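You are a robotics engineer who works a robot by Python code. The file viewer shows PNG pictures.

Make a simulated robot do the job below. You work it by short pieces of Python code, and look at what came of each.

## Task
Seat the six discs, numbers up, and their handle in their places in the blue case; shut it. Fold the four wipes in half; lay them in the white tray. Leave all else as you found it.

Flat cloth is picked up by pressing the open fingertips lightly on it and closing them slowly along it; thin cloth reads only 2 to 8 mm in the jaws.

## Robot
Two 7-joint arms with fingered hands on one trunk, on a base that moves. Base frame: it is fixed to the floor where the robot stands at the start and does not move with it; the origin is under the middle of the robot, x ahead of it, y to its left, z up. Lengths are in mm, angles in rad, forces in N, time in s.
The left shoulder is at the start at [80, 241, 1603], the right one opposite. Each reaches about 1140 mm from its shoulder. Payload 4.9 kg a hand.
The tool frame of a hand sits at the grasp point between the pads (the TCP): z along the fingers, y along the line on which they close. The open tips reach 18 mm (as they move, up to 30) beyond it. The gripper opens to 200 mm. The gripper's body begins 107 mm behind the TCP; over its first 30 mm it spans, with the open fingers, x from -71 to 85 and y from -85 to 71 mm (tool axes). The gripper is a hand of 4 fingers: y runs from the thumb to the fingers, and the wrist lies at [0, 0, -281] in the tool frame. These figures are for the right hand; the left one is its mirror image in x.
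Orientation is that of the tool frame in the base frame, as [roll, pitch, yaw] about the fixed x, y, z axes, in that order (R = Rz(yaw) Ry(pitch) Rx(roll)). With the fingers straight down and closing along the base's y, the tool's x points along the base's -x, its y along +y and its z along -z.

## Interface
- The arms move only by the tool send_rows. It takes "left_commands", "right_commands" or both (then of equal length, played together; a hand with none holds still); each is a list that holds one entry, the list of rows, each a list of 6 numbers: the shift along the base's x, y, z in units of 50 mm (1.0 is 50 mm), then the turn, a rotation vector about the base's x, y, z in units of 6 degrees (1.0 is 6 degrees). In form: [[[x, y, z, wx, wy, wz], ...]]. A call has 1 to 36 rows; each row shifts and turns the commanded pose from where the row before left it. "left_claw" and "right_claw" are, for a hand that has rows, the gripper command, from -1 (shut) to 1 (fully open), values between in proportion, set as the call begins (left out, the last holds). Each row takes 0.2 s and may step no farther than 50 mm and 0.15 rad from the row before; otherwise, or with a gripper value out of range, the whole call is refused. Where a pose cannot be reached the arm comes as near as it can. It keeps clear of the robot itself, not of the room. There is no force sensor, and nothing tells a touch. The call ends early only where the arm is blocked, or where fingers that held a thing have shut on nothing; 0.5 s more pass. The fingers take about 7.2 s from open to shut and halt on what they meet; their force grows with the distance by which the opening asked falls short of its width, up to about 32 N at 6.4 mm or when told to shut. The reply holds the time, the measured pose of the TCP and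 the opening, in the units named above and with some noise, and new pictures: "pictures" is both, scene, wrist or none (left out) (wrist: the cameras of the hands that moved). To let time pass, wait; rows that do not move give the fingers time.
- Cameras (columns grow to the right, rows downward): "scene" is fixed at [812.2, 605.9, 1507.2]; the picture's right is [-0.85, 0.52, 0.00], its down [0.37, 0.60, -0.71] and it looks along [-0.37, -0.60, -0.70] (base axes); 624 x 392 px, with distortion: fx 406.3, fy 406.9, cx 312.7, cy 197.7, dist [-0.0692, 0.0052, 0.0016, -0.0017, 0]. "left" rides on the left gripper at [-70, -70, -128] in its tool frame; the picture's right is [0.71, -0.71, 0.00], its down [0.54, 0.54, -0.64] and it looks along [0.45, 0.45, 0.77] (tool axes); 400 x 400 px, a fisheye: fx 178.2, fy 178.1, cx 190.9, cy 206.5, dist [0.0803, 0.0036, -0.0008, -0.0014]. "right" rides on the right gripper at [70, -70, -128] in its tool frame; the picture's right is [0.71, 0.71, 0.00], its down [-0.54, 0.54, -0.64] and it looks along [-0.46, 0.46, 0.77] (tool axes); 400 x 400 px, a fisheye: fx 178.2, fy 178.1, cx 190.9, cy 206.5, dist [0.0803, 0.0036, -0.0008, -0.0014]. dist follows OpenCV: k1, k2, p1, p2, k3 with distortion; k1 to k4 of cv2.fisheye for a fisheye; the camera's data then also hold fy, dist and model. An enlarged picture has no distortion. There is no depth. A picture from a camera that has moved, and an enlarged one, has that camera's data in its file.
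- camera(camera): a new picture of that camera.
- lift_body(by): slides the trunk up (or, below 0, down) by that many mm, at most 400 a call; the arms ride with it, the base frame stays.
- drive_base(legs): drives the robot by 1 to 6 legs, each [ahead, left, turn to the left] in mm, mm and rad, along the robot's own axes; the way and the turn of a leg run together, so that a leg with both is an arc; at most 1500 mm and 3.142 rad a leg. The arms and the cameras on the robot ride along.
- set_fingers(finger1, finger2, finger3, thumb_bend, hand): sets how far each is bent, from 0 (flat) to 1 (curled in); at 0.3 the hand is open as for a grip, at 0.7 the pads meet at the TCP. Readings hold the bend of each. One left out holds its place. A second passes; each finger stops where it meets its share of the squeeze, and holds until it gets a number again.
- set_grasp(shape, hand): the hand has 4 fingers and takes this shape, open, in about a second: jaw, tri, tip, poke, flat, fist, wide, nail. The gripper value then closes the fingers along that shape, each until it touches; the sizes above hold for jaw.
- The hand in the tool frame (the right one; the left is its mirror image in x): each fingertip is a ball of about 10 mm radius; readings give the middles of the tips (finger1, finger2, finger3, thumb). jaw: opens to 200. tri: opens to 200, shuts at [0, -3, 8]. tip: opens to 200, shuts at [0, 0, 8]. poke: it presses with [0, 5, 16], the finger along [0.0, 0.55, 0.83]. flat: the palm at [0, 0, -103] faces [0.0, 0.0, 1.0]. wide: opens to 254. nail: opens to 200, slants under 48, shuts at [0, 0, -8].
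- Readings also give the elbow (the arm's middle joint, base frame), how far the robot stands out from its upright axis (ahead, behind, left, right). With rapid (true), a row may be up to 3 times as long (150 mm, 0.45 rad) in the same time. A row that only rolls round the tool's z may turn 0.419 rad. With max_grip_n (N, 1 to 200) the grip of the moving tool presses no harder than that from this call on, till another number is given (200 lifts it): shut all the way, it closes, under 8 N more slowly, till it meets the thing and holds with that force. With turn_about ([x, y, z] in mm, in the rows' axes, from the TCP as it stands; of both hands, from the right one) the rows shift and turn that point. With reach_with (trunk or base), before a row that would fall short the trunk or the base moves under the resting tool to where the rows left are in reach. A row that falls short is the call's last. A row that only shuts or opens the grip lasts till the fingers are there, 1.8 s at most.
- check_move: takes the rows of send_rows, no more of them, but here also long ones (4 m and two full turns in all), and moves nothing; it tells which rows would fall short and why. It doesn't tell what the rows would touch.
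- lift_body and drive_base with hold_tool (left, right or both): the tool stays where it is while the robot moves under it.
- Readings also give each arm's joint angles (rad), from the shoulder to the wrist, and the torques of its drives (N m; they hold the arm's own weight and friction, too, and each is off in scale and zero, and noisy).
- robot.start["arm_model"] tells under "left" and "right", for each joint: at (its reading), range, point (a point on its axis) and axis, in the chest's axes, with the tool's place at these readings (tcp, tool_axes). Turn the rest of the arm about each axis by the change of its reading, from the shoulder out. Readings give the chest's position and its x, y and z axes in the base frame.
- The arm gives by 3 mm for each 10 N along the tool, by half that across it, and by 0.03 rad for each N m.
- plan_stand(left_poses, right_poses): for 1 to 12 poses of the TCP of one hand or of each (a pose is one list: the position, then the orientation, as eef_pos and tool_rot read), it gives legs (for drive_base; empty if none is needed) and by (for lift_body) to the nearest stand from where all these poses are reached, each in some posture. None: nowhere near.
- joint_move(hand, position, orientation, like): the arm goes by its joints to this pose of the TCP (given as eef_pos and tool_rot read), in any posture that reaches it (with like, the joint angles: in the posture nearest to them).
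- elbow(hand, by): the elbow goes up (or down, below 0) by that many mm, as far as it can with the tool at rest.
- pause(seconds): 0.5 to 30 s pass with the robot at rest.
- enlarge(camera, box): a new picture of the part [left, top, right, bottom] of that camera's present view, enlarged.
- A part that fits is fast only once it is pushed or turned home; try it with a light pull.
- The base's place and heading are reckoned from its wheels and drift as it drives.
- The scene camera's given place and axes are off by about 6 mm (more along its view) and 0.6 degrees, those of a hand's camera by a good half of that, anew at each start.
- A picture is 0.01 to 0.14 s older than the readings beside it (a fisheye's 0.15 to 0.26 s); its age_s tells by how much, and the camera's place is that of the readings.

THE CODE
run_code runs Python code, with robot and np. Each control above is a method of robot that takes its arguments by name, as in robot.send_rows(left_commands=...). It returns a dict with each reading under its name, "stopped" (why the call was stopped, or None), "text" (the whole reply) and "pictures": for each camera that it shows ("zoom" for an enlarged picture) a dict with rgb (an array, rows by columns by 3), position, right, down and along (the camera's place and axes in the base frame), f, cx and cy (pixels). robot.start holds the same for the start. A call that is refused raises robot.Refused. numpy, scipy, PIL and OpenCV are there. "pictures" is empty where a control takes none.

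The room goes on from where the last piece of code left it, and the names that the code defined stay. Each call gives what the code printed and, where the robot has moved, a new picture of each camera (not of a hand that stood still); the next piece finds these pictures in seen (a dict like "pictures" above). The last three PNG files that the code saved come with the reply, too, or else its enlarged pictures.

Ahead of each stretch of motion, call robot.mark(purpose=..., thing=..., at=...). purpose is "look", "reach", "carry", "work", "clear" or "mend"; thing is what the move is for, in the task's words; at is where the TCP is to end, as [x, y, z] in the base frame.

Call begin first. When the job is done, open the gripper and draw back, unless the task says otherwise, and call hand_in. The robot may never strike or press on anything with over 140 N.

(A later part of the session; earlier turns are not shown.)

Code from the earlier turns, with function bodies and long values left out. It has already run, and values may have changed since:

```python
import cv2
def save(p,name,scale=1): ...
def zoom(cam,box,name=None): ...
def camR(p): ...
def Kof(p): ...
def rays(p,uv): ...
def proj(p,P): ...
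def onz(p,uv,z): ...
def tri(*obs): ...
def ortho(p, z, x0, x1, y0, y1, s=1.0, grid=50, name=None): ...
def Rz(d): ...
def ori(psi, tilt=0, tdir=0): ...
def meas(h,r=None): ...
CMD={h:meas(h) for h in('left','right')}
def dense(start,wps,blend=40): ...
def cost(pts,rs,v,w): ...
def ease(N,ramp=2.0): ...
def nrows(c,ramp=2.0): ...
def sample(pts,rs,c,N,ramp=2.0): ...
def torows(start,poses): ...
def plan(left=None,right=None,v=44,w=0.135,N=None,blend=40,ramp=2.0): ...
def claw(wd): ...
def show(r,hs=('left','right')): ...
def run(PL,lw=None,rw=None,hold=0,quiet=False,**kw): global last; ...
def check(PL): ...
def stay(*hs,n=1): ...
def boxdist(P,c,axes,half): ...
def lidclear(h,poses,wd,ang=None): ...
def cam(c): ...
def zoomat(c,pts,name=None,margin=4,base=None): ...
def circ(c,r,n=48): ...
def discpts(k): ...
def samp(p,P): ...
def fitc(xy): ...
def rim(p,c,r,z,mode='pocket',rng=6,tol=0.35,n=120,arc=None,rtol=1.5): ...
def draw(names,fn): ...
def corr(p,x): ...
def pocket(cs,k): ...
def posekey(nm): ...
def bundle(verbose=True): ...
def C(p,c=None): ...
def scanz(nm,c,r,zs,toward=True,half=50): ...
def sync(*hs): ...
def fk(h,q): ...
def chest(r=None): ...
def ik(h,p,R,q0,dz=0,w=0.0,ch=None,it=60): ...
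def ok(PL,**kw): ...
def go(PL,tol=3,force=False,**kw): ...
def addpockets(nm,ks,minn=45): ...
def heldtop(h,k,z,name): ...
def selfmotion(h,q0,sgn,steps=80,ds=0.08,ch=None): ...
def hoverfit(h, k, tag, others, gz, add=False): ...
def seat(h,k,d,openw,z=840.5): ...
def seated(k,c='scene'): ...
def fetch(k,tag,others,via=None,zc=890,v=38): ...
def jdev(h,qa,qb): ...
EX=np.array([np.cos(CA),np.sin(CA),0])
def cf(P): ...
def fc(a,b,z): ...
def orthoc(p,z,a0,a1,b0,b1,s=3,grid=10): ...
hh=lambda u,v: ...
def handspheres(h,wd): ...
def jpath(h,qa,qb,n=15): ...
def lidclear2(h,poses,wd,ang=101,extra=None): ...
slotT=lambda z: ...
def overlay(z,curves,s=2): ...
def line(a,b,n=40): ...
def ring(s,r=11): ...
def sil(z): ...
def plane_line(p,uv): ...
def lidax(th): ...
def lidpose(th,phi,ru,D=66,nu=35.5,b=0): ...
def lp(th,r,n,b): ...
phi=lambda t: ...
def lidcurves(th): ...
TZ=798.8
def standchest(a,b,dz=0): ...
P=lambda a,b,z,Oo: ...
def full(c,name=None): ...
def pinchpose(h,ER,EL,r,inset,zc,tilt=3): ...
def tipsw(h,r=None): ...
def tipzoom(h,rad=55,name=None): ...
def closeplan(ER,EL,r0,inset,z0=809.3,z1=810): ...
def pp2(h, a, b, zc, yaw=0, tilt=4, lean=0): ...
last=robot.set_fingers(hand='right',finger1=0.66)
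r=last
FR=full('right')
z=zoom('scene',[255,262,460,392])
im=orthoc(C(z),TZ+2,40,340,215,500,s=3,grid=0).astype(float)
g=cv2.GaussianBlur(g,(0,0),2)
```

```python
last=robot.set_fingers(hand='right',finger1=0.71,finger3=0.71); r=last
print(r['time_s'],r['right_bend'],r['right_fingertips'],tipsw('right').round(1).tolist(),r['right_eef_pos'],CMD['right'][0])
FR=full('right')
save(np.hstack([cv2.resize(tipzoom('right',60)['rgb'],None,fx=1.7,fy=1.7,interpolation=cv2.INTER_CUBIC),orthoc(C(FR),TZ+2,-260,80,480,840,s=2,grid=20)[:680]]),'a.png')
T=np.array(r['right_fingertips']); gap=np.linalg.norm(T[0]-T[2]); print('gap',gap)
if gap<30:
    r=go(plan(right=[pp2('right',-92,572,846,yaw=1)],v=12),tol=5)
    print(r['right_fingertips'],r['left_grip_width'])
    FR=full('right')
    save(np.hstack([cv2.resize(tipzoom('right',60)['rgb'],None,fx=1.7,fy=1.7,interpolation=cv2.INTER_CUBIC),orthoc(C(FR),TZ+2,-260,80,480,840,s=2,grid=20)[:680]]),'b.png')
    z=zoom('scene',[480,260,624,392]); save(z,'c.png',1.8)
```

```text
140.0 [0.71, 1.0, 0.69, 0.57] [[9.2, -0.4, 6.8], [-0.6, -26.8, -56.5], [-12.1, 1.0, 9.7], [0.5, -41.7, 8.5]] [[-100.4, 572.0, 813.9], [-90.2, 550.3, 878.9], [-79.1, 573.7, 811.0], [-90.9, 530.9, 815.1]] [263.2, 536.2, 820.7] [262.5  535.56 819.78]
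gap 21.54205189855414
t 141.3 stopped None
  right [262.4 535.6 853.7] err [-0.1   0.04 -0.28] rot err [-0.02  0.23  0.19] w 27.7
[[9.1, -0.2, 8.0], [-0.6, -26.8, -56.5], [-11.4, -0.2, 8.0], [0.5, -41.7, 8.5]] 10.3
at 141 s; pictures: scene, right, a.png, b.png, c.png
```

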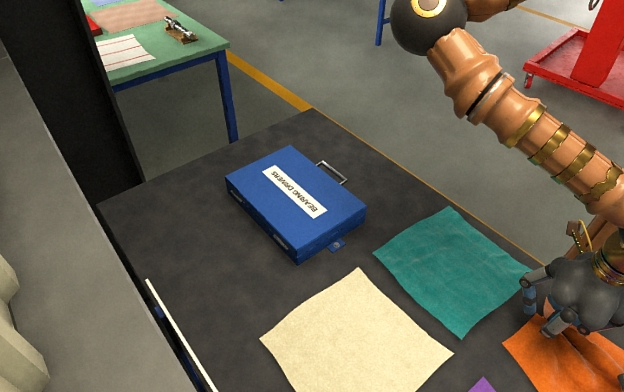

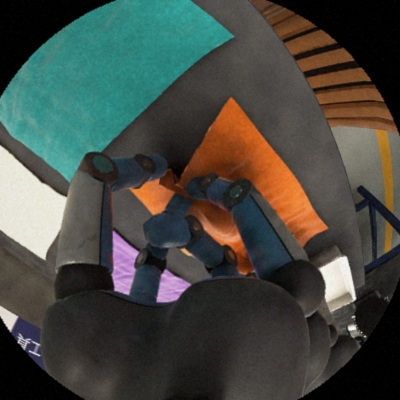

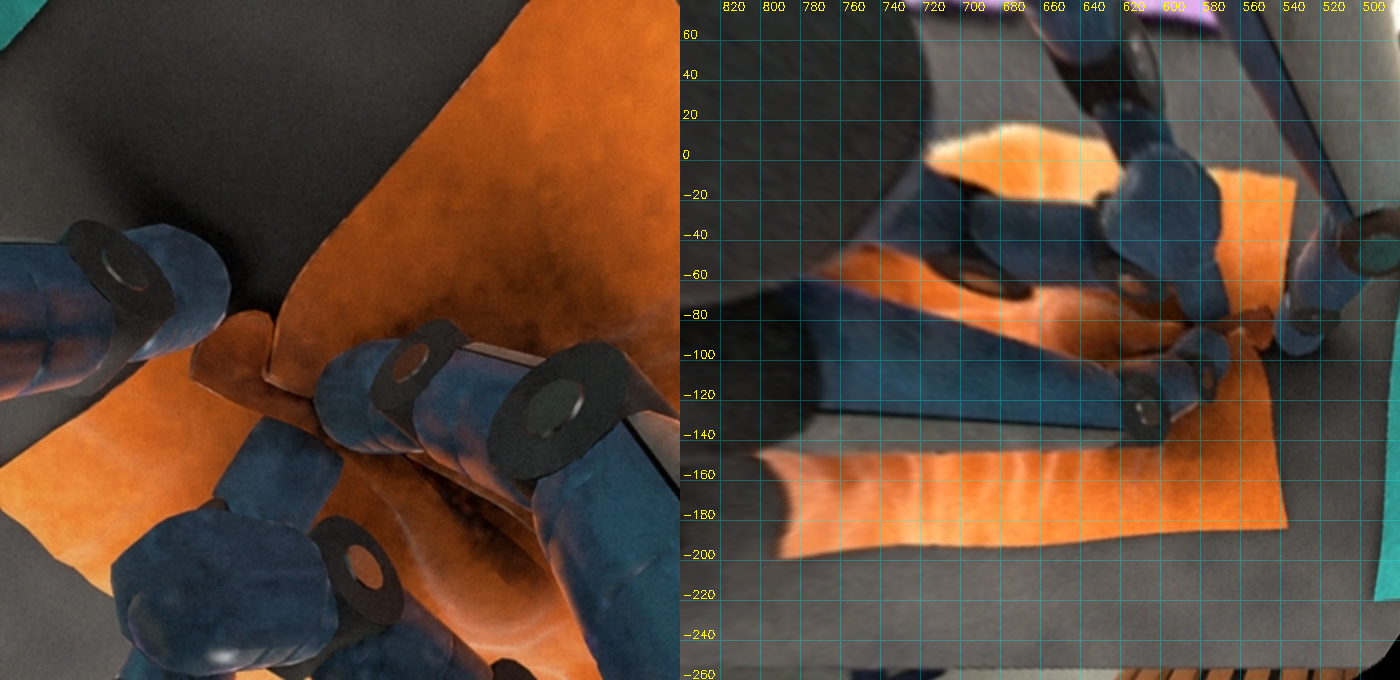

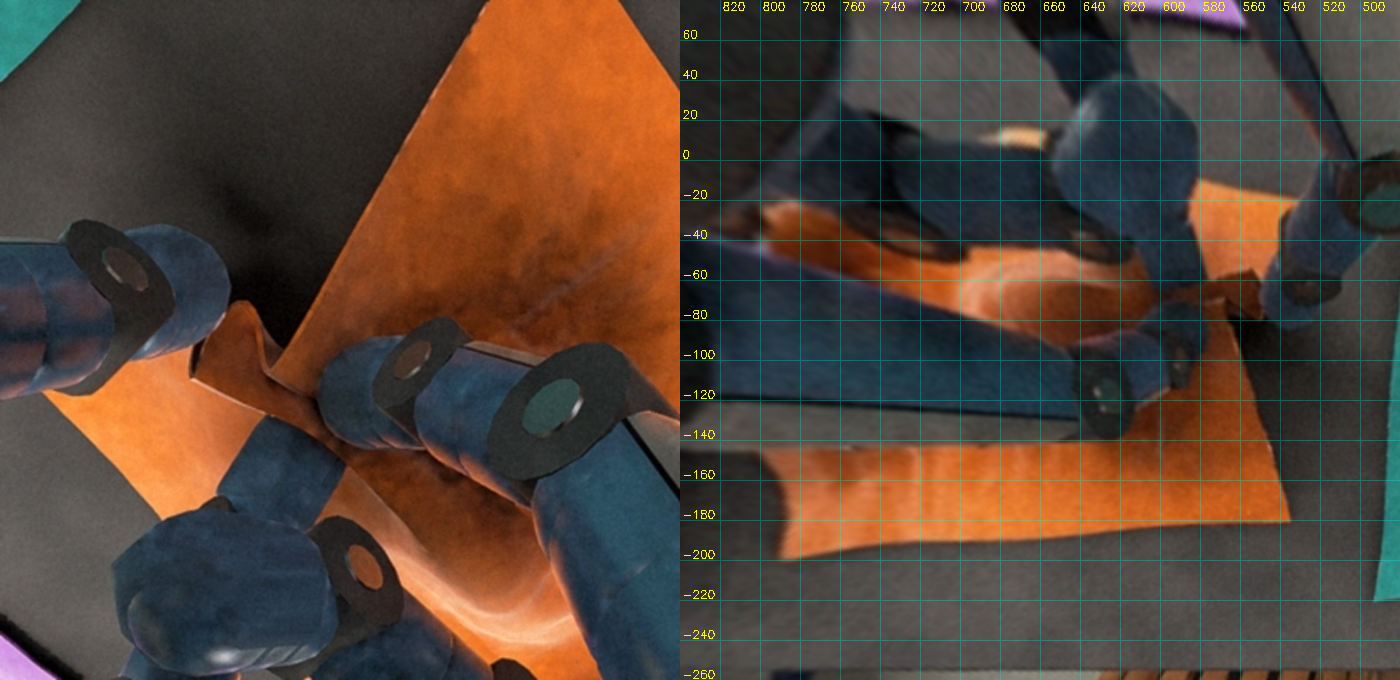

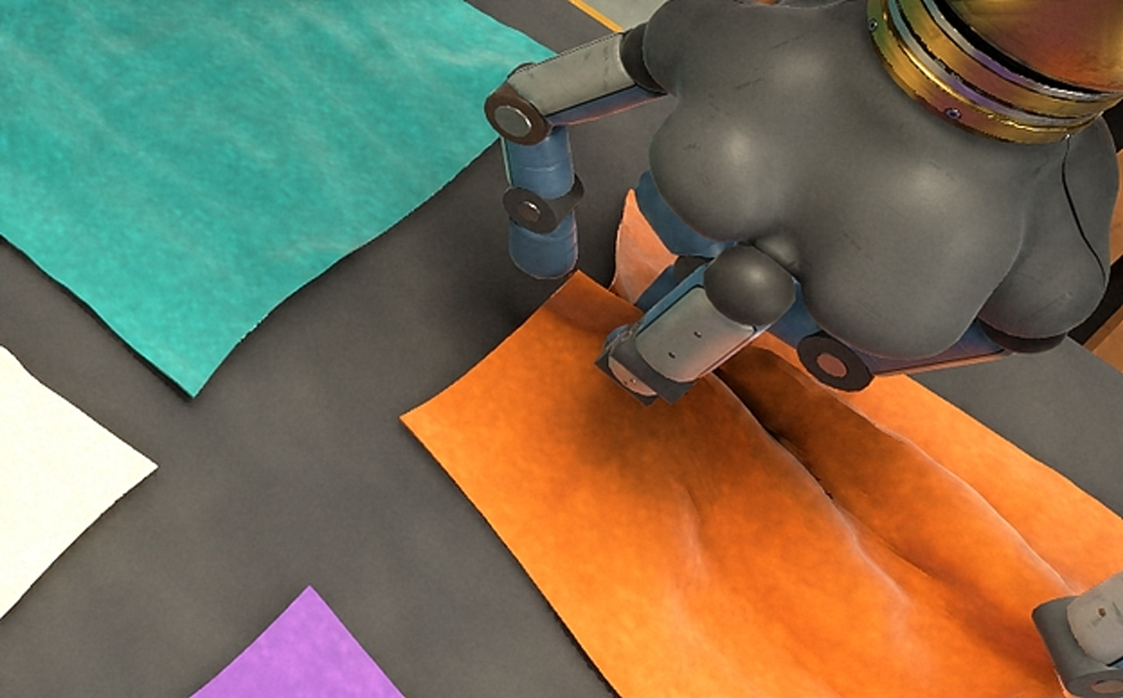

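```python
robot.mark(purpose='mend',thing='the orange wipe: smooth out the double ridge at its right end',at=[*map(float,fc(-92,572,820))])
r=go(plan(right=[pp2('right',-92,572,811.2,yaw=1)],v=14),tol=5)
last=robot.set_fingers(hand='right',finger1=0.52,finger3=0.52); r=last
print(r['time_s'],r['right_bend'],r['right_fingertips'])
r=run(stay('right',n=4))
print(r['time_s'],r['right_bend'],r['right_fingertips'],tipsw('right').round(1).tolist())
FR=full('right')
save(np.hstack([cv2.resize(tipzoom('right',70)['rgb'],None,fx=1.7,fy=1.7,interpolation=cv2.INTER_CUBIC),orthoc(C(FR),TZ+2,-260,80,480,840,s=2,grid=20)[:680]]),'a.png')
z=zoom('scene',[480,260,624,392]); save(z,'c.png',1.8)
```

```text
t 142.7 stopped None
  right [262.6 536.5 820.2] err [0.1  0.94 1.02] rot err [-0.    0.12  0.19] w 27.7
144.0 [0.66, 1.0, 0.65, 0.57] [[21.4, -0.6, 6.0], [-0.6, -26.8, -56.5], [-22.8, 0.4, 7.0], [0.5, -41.7, 8.5]]
t 145.3 stopped None
  right [262.2 536.3 819.8] err [-0.3   0.74  0.62] rot err [-0.02  0.23  0.19] w 49.8
145.3 [0.54, 1.0, 0.54, 0.57] [[49.3, 0.5, 7.9], [-0.6, -26.8, -56.5], [-51.0, -0.8, 7.8], [0.5, -41.7, 8.5]] [[-141.5, 572.3, 812.1], [-90.9, 550.5, 878.0], [-41.2, 573.0, 811.9], [-91.9, 531.1, 814.2]]
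at 145 s; pictures: scene, right, a.png, c.png
```

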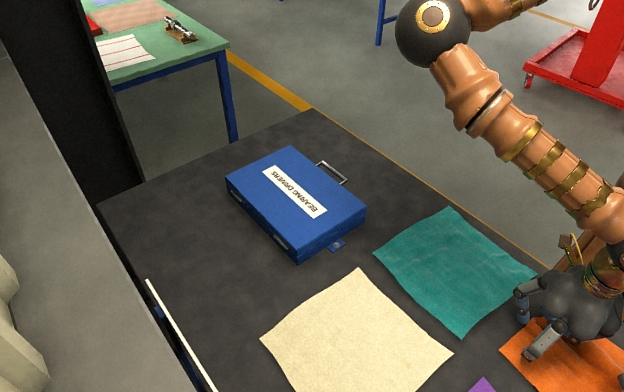

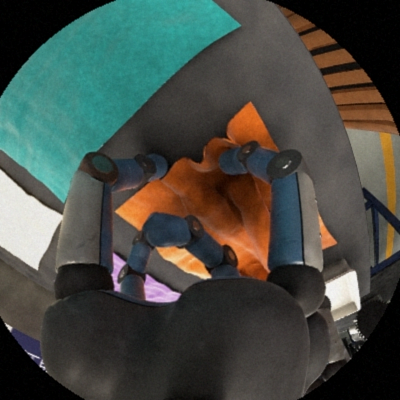

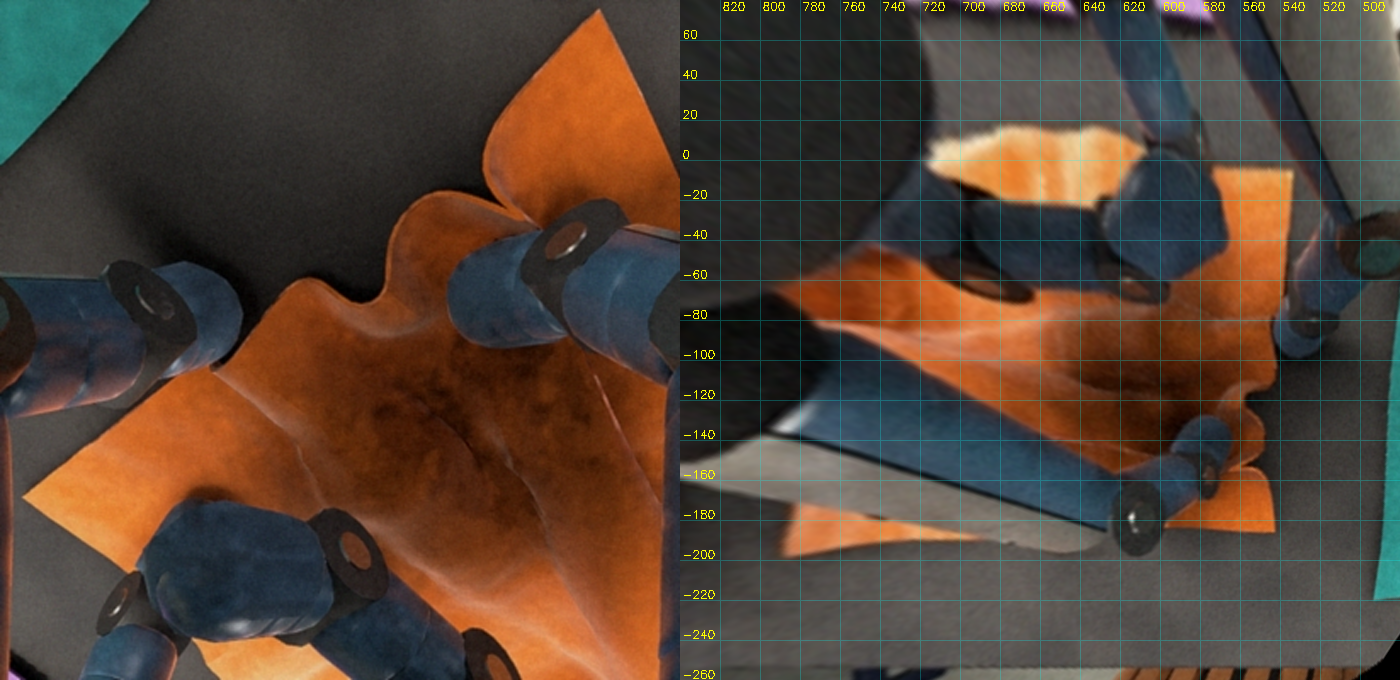

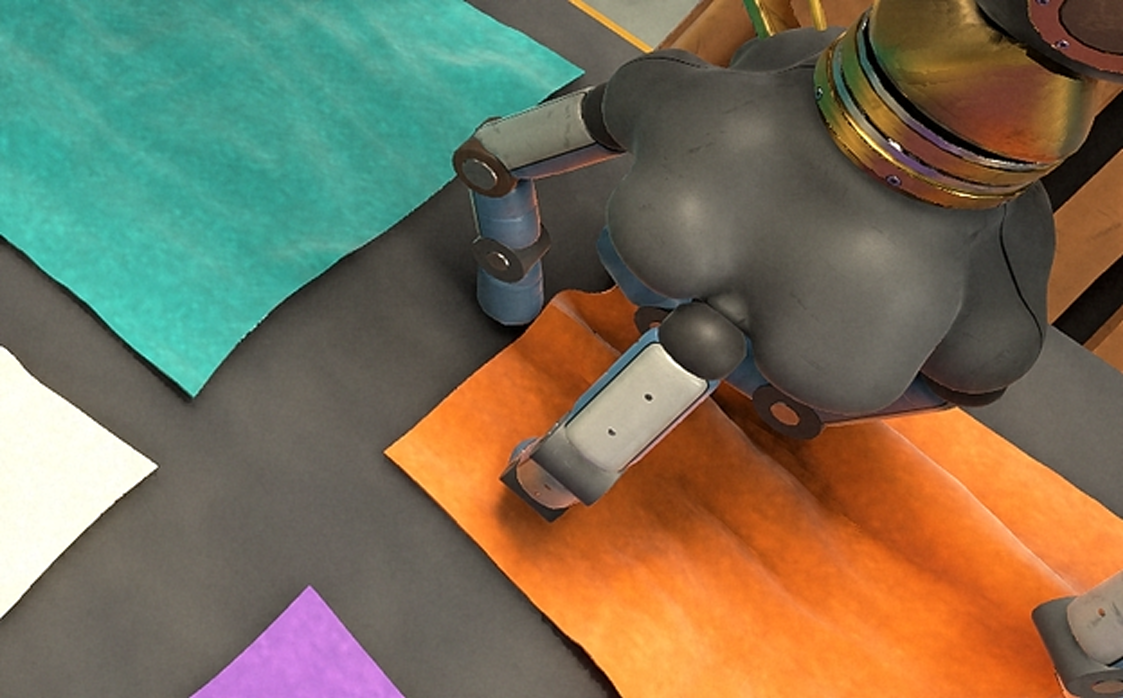

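```python
z=zoomat('left',np.array([fc(-200,530,800),fc(10,530,800),fc(-100,560,850),fc(-200,640,800)]),'lp'); save(z,'b.png',2.2)
z=zoomat('scene',np.array([fc(-200,530,800),fc(10,530,800),fc(-100,560,850),fc(-200,640,800),fc(0,620,800)]),'sp'); save(z,'c.png',1.8)
FL=full('left'); save(np.hstack([cv2.resize(FL['rgb'],None,fx=1.7,fy=1.7,interpolation=cv2.INTER_CUBIC),orthoc(C(FL),TZ+2,-260,80,480,840,s=2,grid=20)[:680]]),'a.png')
```

```text
at 145 s; pictures: b.png, c.png, a.png
```

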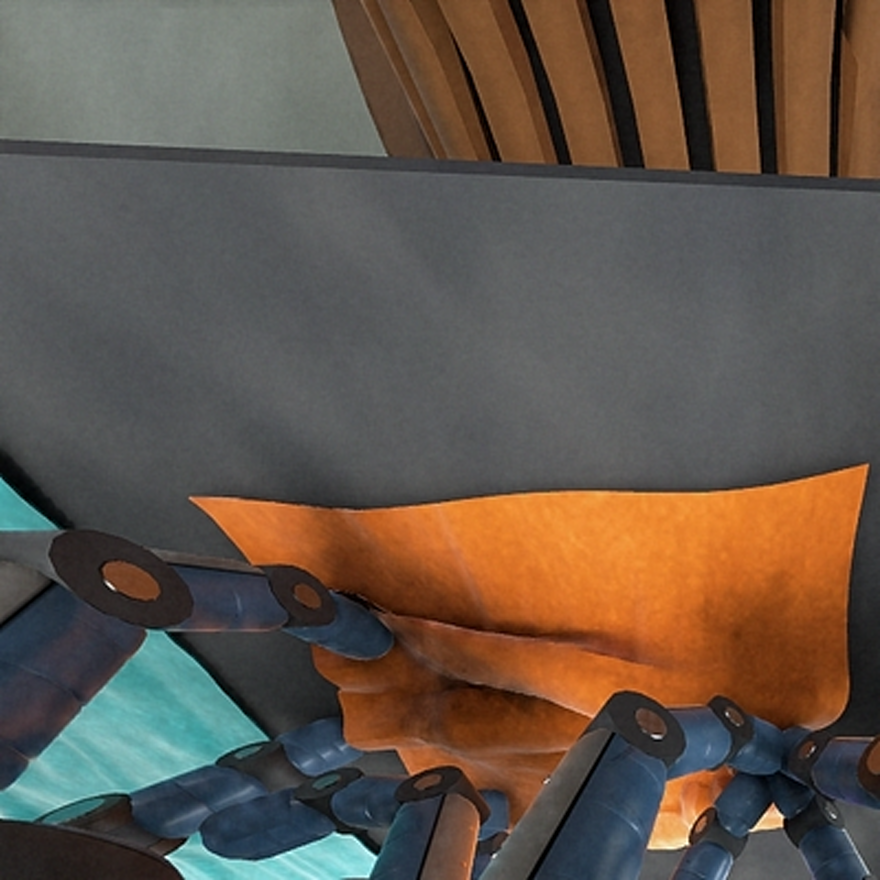

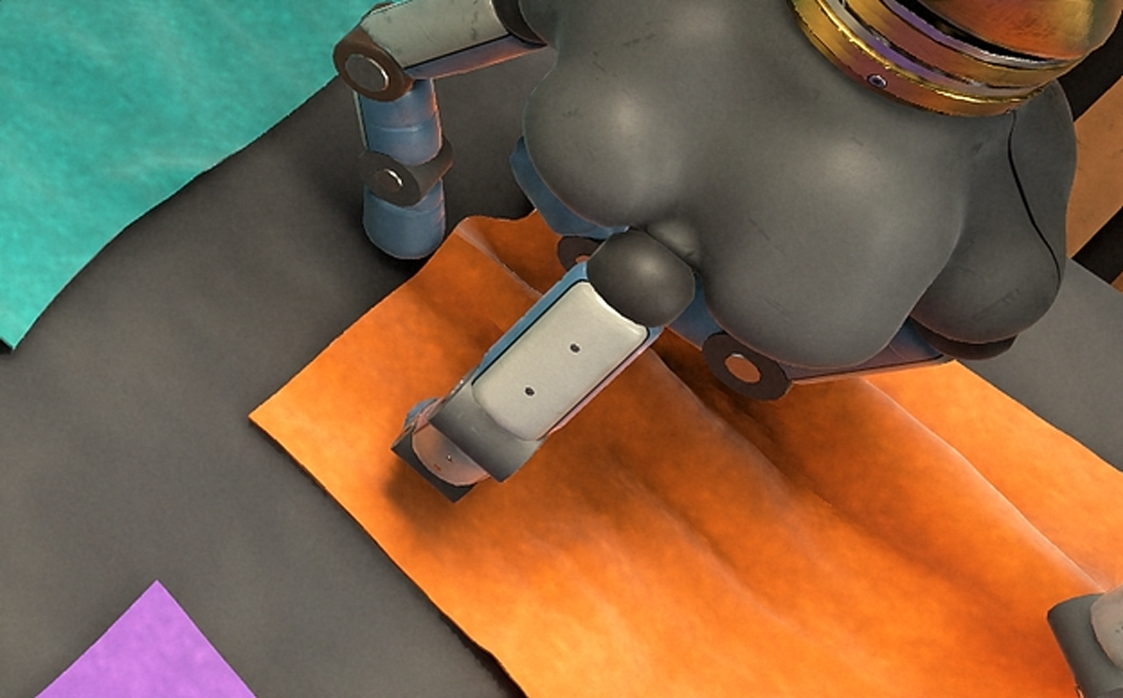

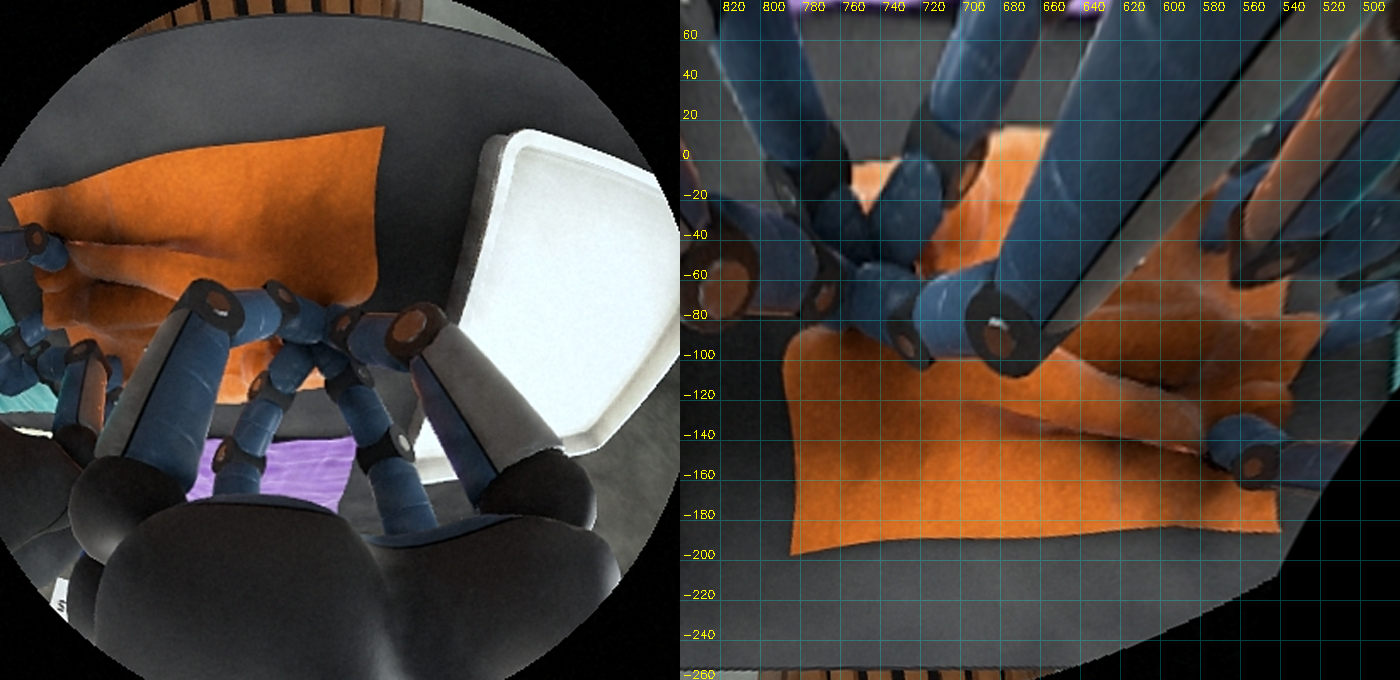

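```python
r=go(plan(right=[(*pp2('right',-94,572,830,yaw=1),6),pp2('right',-113,570,834,yaw=1)],v=14),tol=5)
last=robot.set_fingers(hand='right',finger1=0.645,finger3=0.645); r=last
print(r['time_s'],r['right_bend'],r['right_fingertips'],tipsw('right').round(1).tolist())
FR=full('right'); zr=tipzoom('right',70,'rq')
save(np.hstack([cv2.resize(zr['rgb'],None,fx=1.7,fy=1.7,interpolation=cv2.INTER_CUBIC),orthoc(C(FR),TZ+2,-200,20,500,680,s=3.1,grid=20)[:680]]),'a.png')
z=zoomat('left',np.array([fc(-160,530,800),fc(-20,530,800),fc(-100,560,850),fc(-160,640,800)]),'lq'); save(np.hstack([cv2.resize(z['rgb'],None,fx=1.7,fy=1.7,interpolation=cv2.INTER_CUBIC),orthoc(C(z),TZ+2,-200,20,500,680,s=3.1,grid=20)[:680]]),'b.png')
z=zoom('scene',[480,260,624,392]); save(z,'c.png',1.8)
```

```text
t 146.9 stopped None
  right [242.8 530.9 841.3] err [ 0.85  0.1  -0.68] rot err [-0.02  0.23  0.19] w 54.0
148.1 [0.61, 1.0, 0.62, 0.57] [[31.0, 0.0, 9.8], [-0.6, -26.8, -56.5], [-30.0, -0.1, 10.0], [0.5, -41.7, 8.5]] [[-143.3, 569.3, 831.6], [-110.9, 547.9, 899.5], [-82.3, 570.5, 831.2], [-111.9, 528.5, 835.7]]
at 148 s; pictures: scene, right, a.png, b.png, c.png
```

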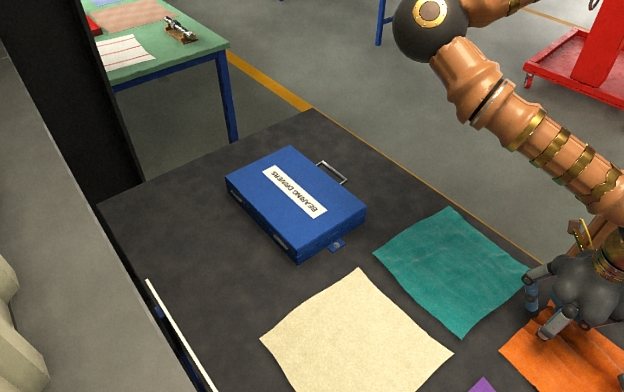

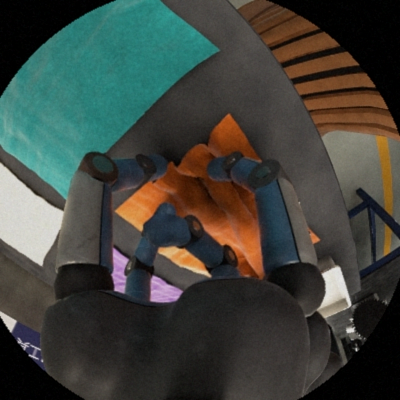

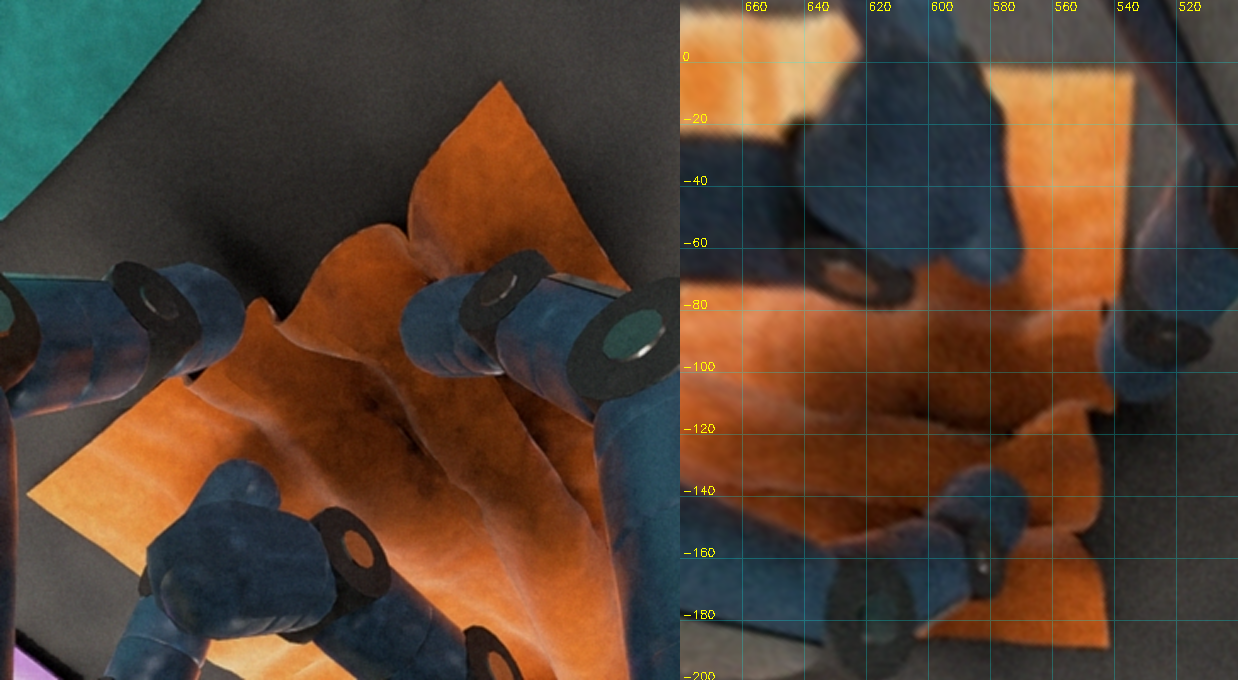

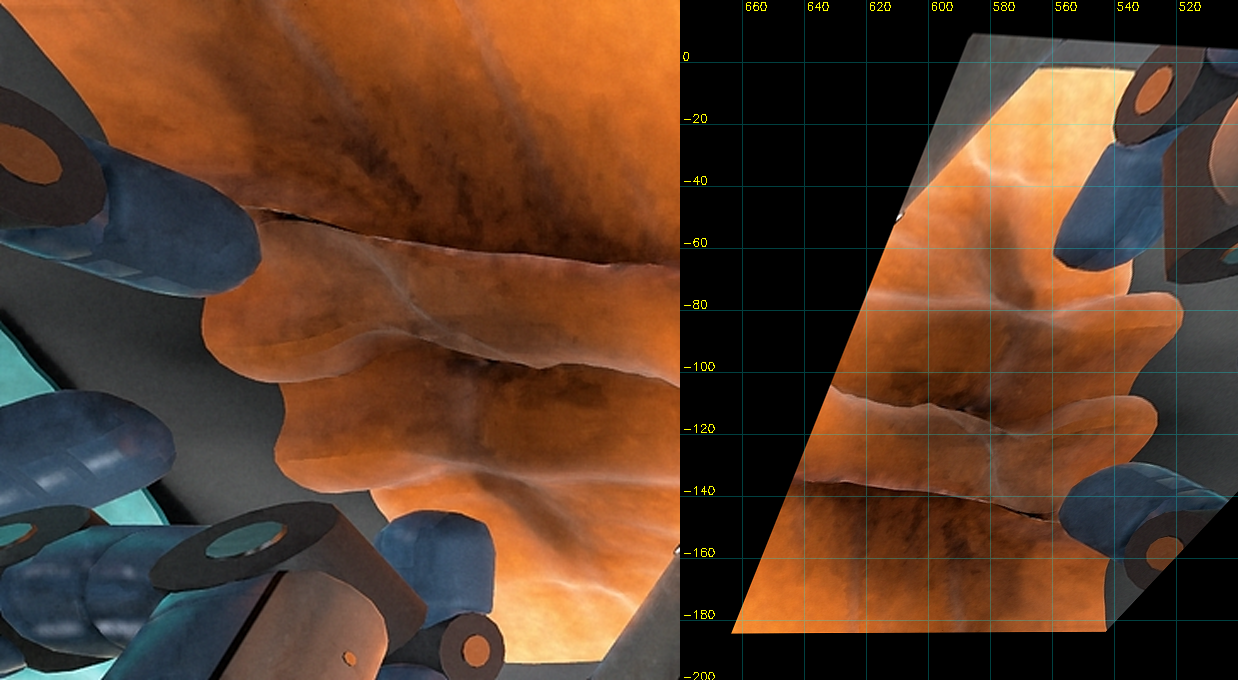

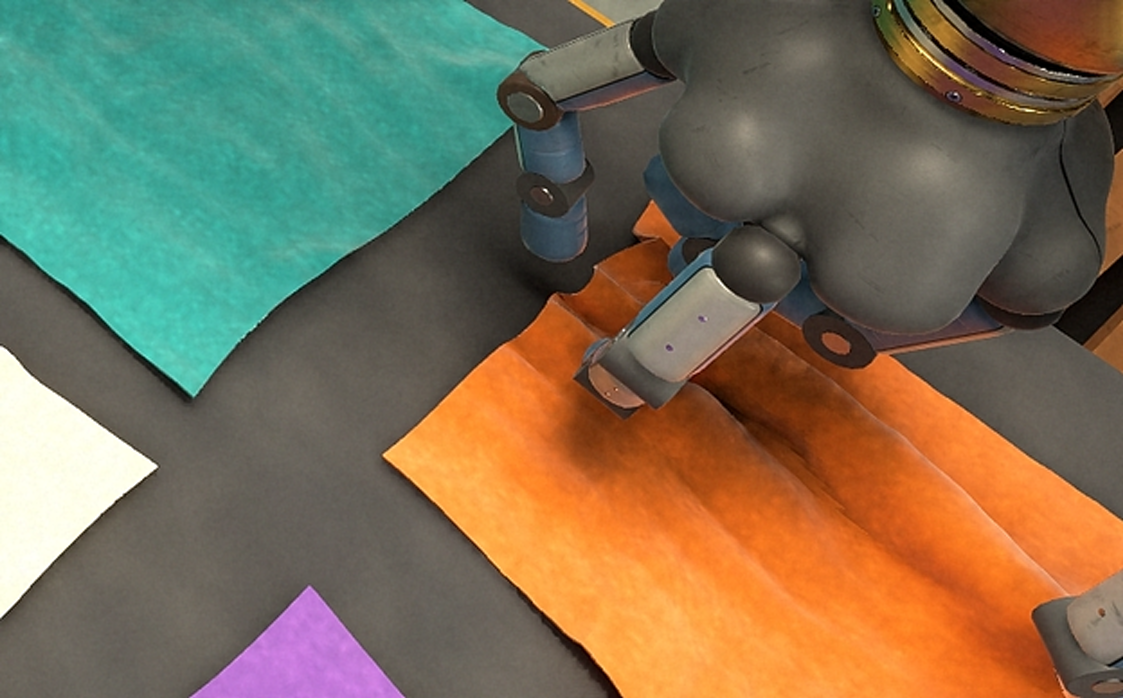

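```python
sync()
def f1pose(a1,b,z1,lean=-8,r=23.75): return pp2('right',a1+r*np.cos(np.radians(lean)),b,z1-r*np.sin(np.radians(lean)),yaw=1,lean=lean)
r=go(plan(right=[(*f1pose(-30,560,832),14),f1pose(-26,560,811.7)],v=26),tol=5)
print(r['right_fingertips'],tipsw('right').round(1).tolist())
pl,Rl=CMD['left']
r=go(plan(right=[f1pose(24,560,811.7)],left=[(pl+EX*20,Rl)],v=6,ramp=1),tol=8)
print(r['right_fingertips'],tipsw('right').round(1).tolist(),r['left_grip_width'])
FR=full('right'); FL=full('left')
save(np.hstack([orthoc(C(FL),TZ+2,-240,100,480,840,s=2,grid=20),orthoc(C(FR),TZ+2,-240,100,480,840,s=2,grid=20)]),'a.png')
z=zoom('scene',[460,260,624,392]); save(z,'c.png',1.8)
```

```text
t 149.8 stopped None
  right [350.8 535.6 823.2] err [-0.92  0.23  0.29] rot err [ 0.02 -0.02  0.19] w 33.4
[[24.6, -0.5, 8.2], [-0.6, -26.8, -56.5], [-25.6, -0.6, 7.8], [0.5, -41.7, 8.5]] [[-27.7, 559.3, 811.7], [-11.5, 537.9, 880.9], [22.0, 560.3, 819.1], [-3.3, 518.7, 817.6]]
t 152.2 stopped None
  left [251.9 715.4 856.9] err [-0.52 -0.05  0.2 ] rot err [0. 0. 0.] w 10.3
  right [401.  542.  823.6] err [-0.28  0.01  0.69] rot err [ 0.02 -0.02  0.19] w 33.8
[[24.6, -0.5, 8.2], [-0.6, -26.8, -56.5], [-25.6, -0.6, 7.8], [0.5, -41.7, 8.5]] [[22.9, 559.0, 812.1], [39.1, 537.6, 881.3], [72.6, 560.0, 819.5], [47.3, 518.4, 818.0]] 10.3
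at 152 s; pictures: scene, right, left, a.png, c.png
```

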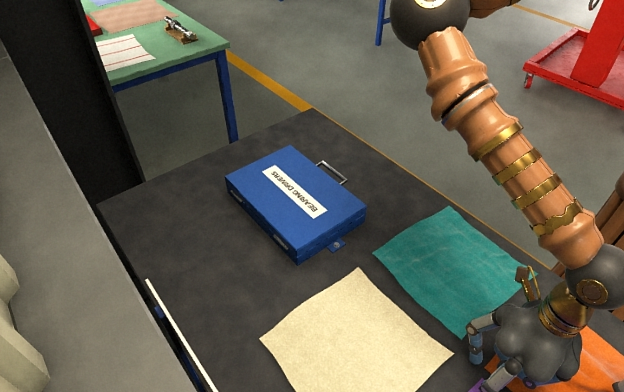

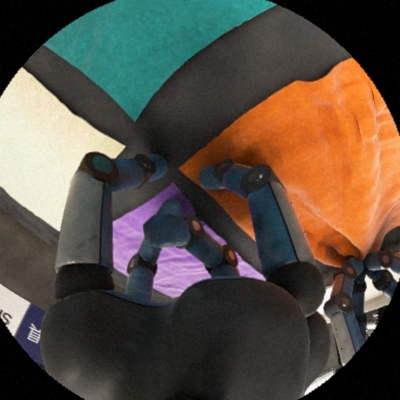

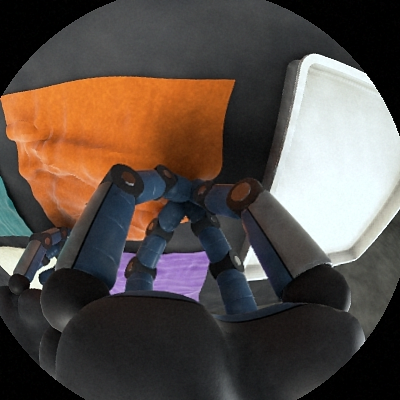

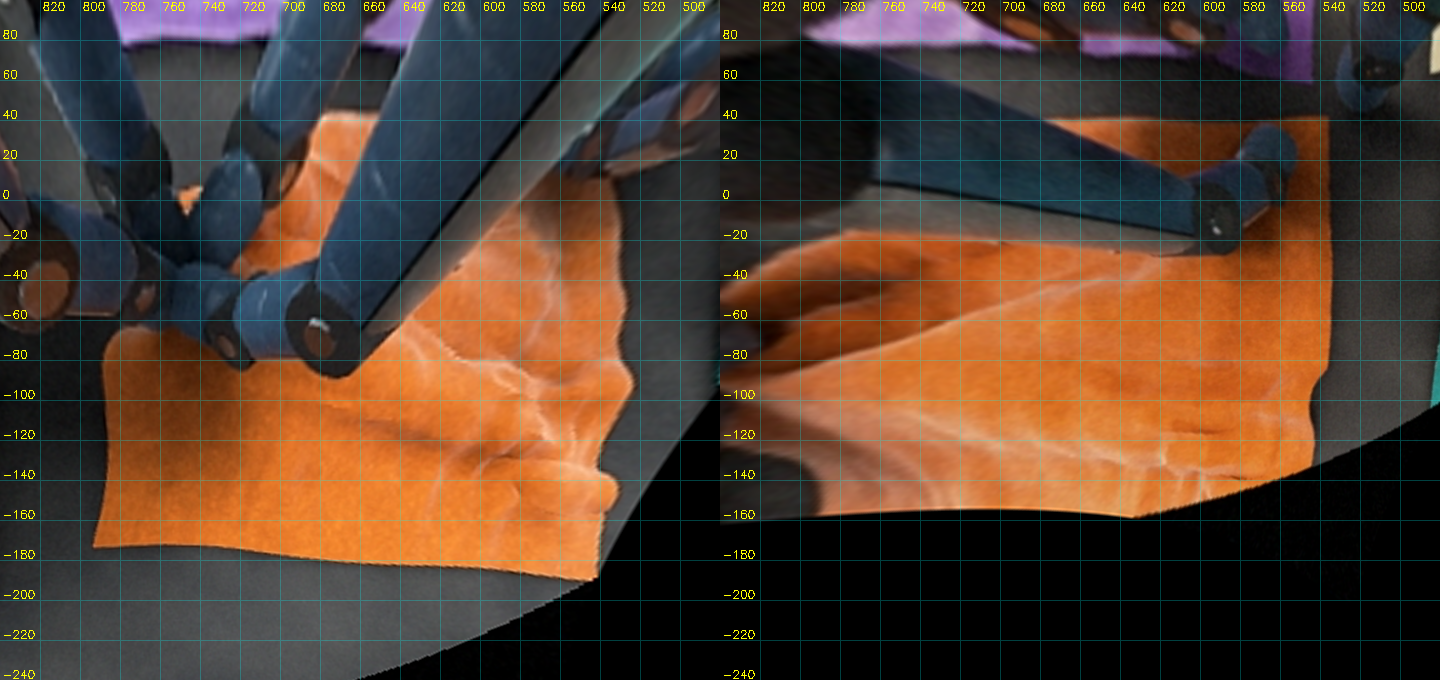

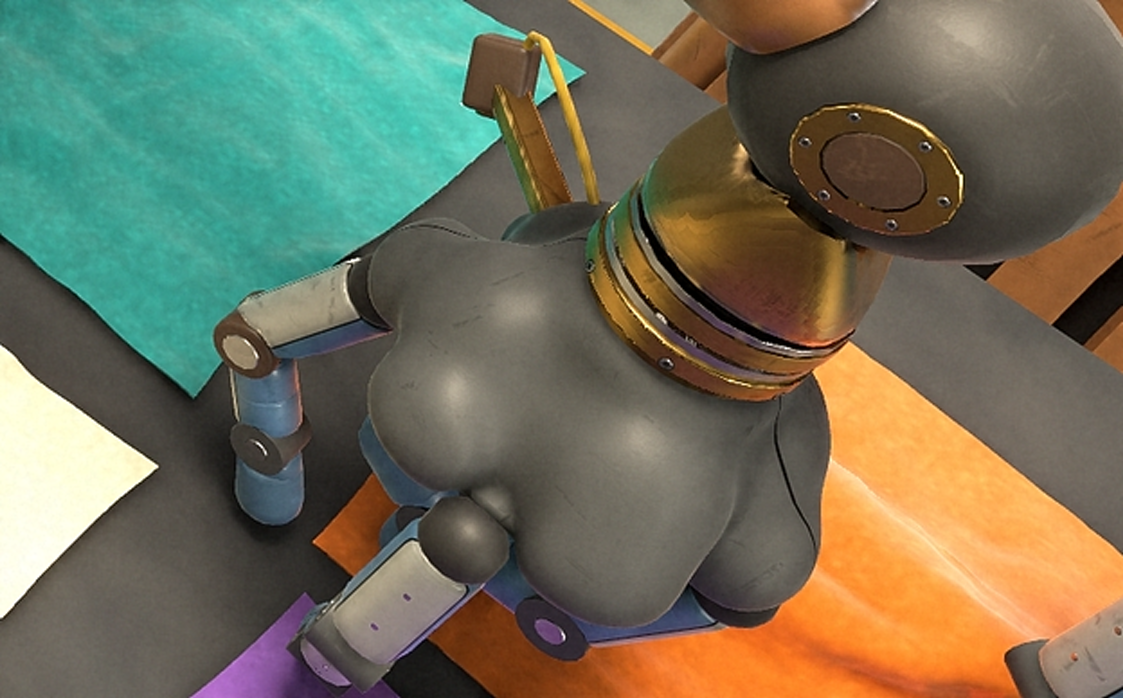

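```python
robot.mark(purpose='mend',thing='the orange wipe: pinch its right end anew',at=[*map(float,fc(-81,566,820))])
r=go(plan(right=[(*f1pose(22,560,834),14),(*pp2('right',-81,566,836,yaw=1),16),pp2('right',-81,566,811.6,yaw=1)],v=24),tol=5)
print(r['right_fingertips'],tipsw('right').round(1).tolist())
if abs(meas('right')[0][2]-CMD['right'][0][2]-0.5)<0.7:
    last=robot.set_fingers(hand='right',finger1=0.71,finger3=0.71); r=last
    print(r['time_s'],r['right_bend'],r['right_fingertips'],tipsw('right').round(1).tolist(),r['right_eef_pos'],CMD['right'][0])
FR=full('right'); FL=full('left')
save(np.hstack([orthoc(C(FL),TZ+2,-240,100,480,840,s=2,grid=20),orthoc(C(FR),TZ+2,-240,100,480,840,s=2,grid=20)]),'a.png')
save(tipzoom('right',60),'b.png',1.8)
z=zoom('scene',[460,260,624,392]); save(z,'c.png',1.8)
```

```text
t 154.5 stopped None
  right [273.7 530.8 820.3] err [-0.5  -0.27  0.72] rot err [-0.08 -0.13  0.19] w 33.8
[[24.6, -0.5, 8.2], [-0.6, -26.8, -56.5], [-25.6, -0.6, 7.8], [0.5, -41.7, 8.5]] [[-106.1, 564.8, 812.1], [-80.6, 543.7, 878.6], [-55.9, 565.7, 812.6], [-81.2, 524.1, 814.8]]
155.7 [0.71, 1.0, 0.67, 0.57] [[8.1, 0.4, 6.8], [-0.6, -26.8, -56.5], [-15.0, -0.1, 9.9], [0.5, -41.7, 8.5]] [[-87.5, 565.8, 814.9], [-79.1, 543.4, 880.1], [-64.3, 565.6, 812.1], [-79.0, 523.9, 816.3]] [275.8, 530.8, 821.8] [274.2  531.07 819.58]
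at 156 s; pictures: scene, right, a.png, b.png, c.png
```

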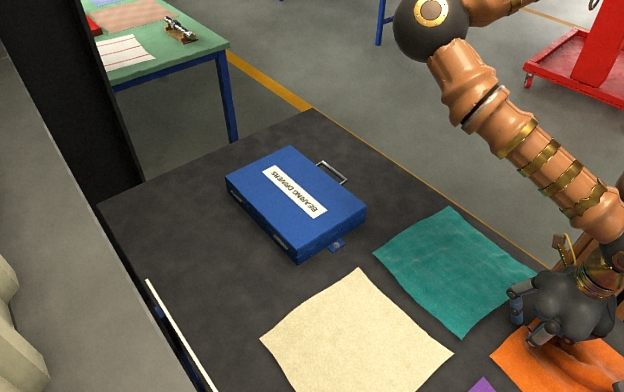

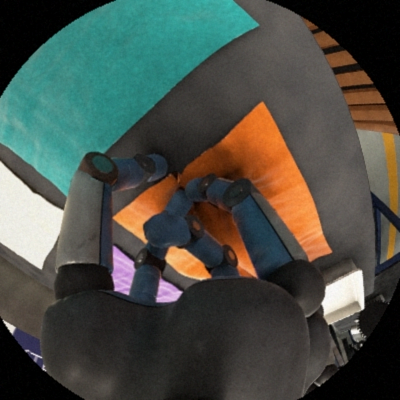

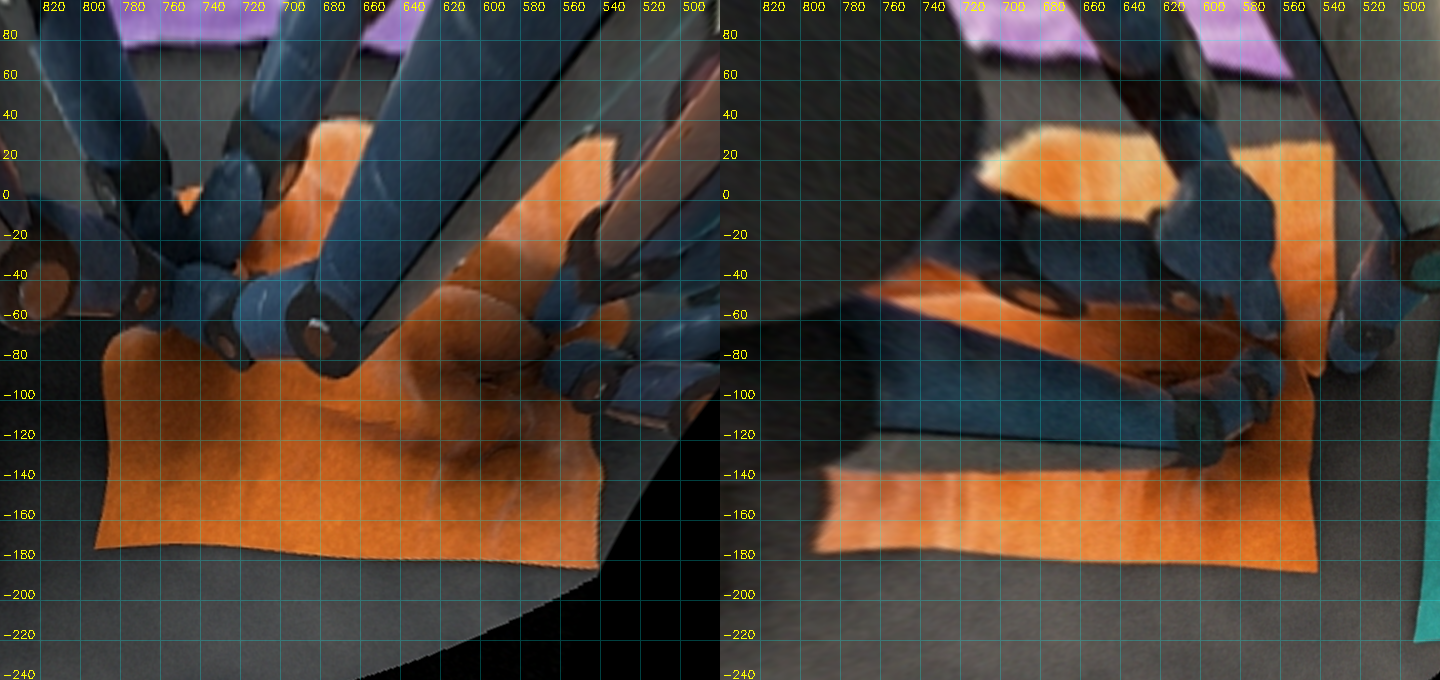

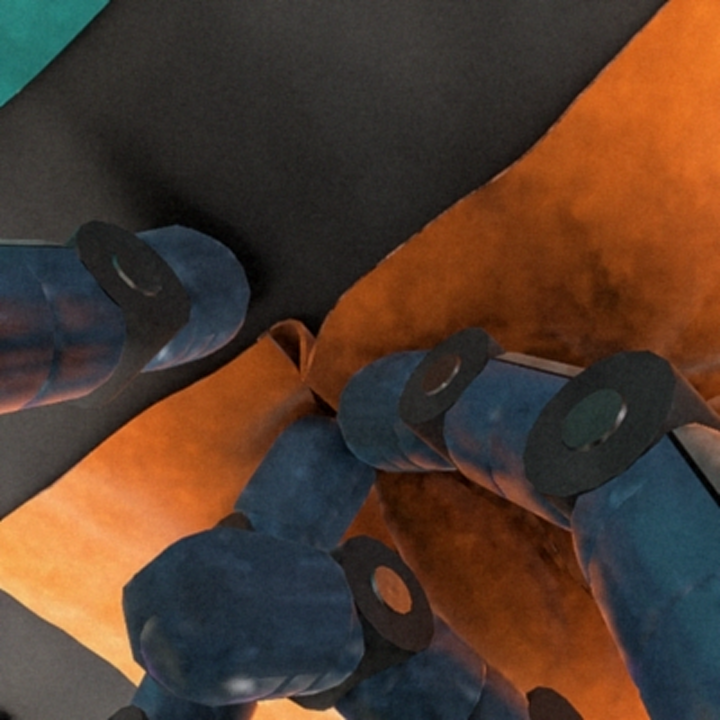

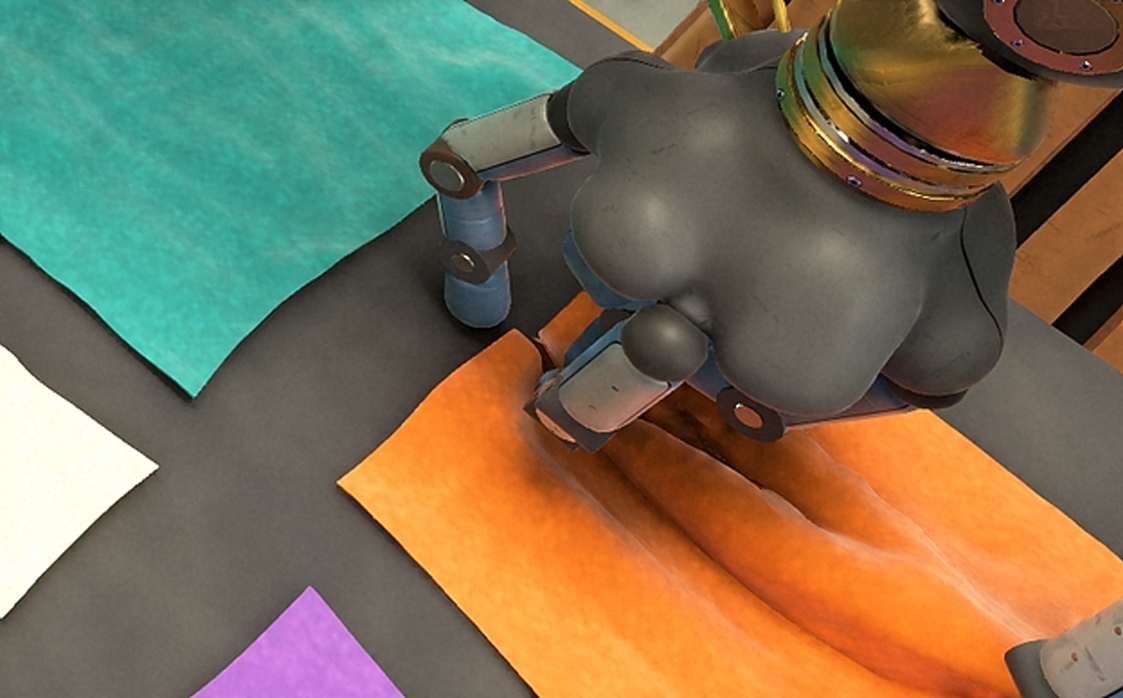

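```python
r=go(plan(right=[pp2('right',-80,566,848,yaw=1)],v=12),tol=5)
print(r['right_fingertips'],r['right_bend'],r['left_grip_width'])
FR=full('right'); FL=full('left')
save(np.hstack([orthoc(C(FL),TZ+2,-240,100,480,840,s=2,grid=20),orthoc(C(FR),TZ+2,-240,100,480,840,s=2,grid=20)]),'a.png')
save(tipzoom('right',60),'b.png',1.8)
z=zoom('scene',[460,260,624,392]); save(z,'c.png',1.8)
```

```text
t 157.4 stopped None
  right [274.7 531.4 856.3] err [-0.49  0.19  0.32] rot err [-0.07 -0.24  0.19] w 27.7
[[8.1, 0.4, 6.8], [-0.6, -26.8, -56.5], [-8.8, -0.5, 6.8], [0.5, -41.7, 8.5]] [0.71, 1.0, 0.7, 0.57] 10.3
at 157 s; pictures: scene, right, a.png, b.png, c.png
```

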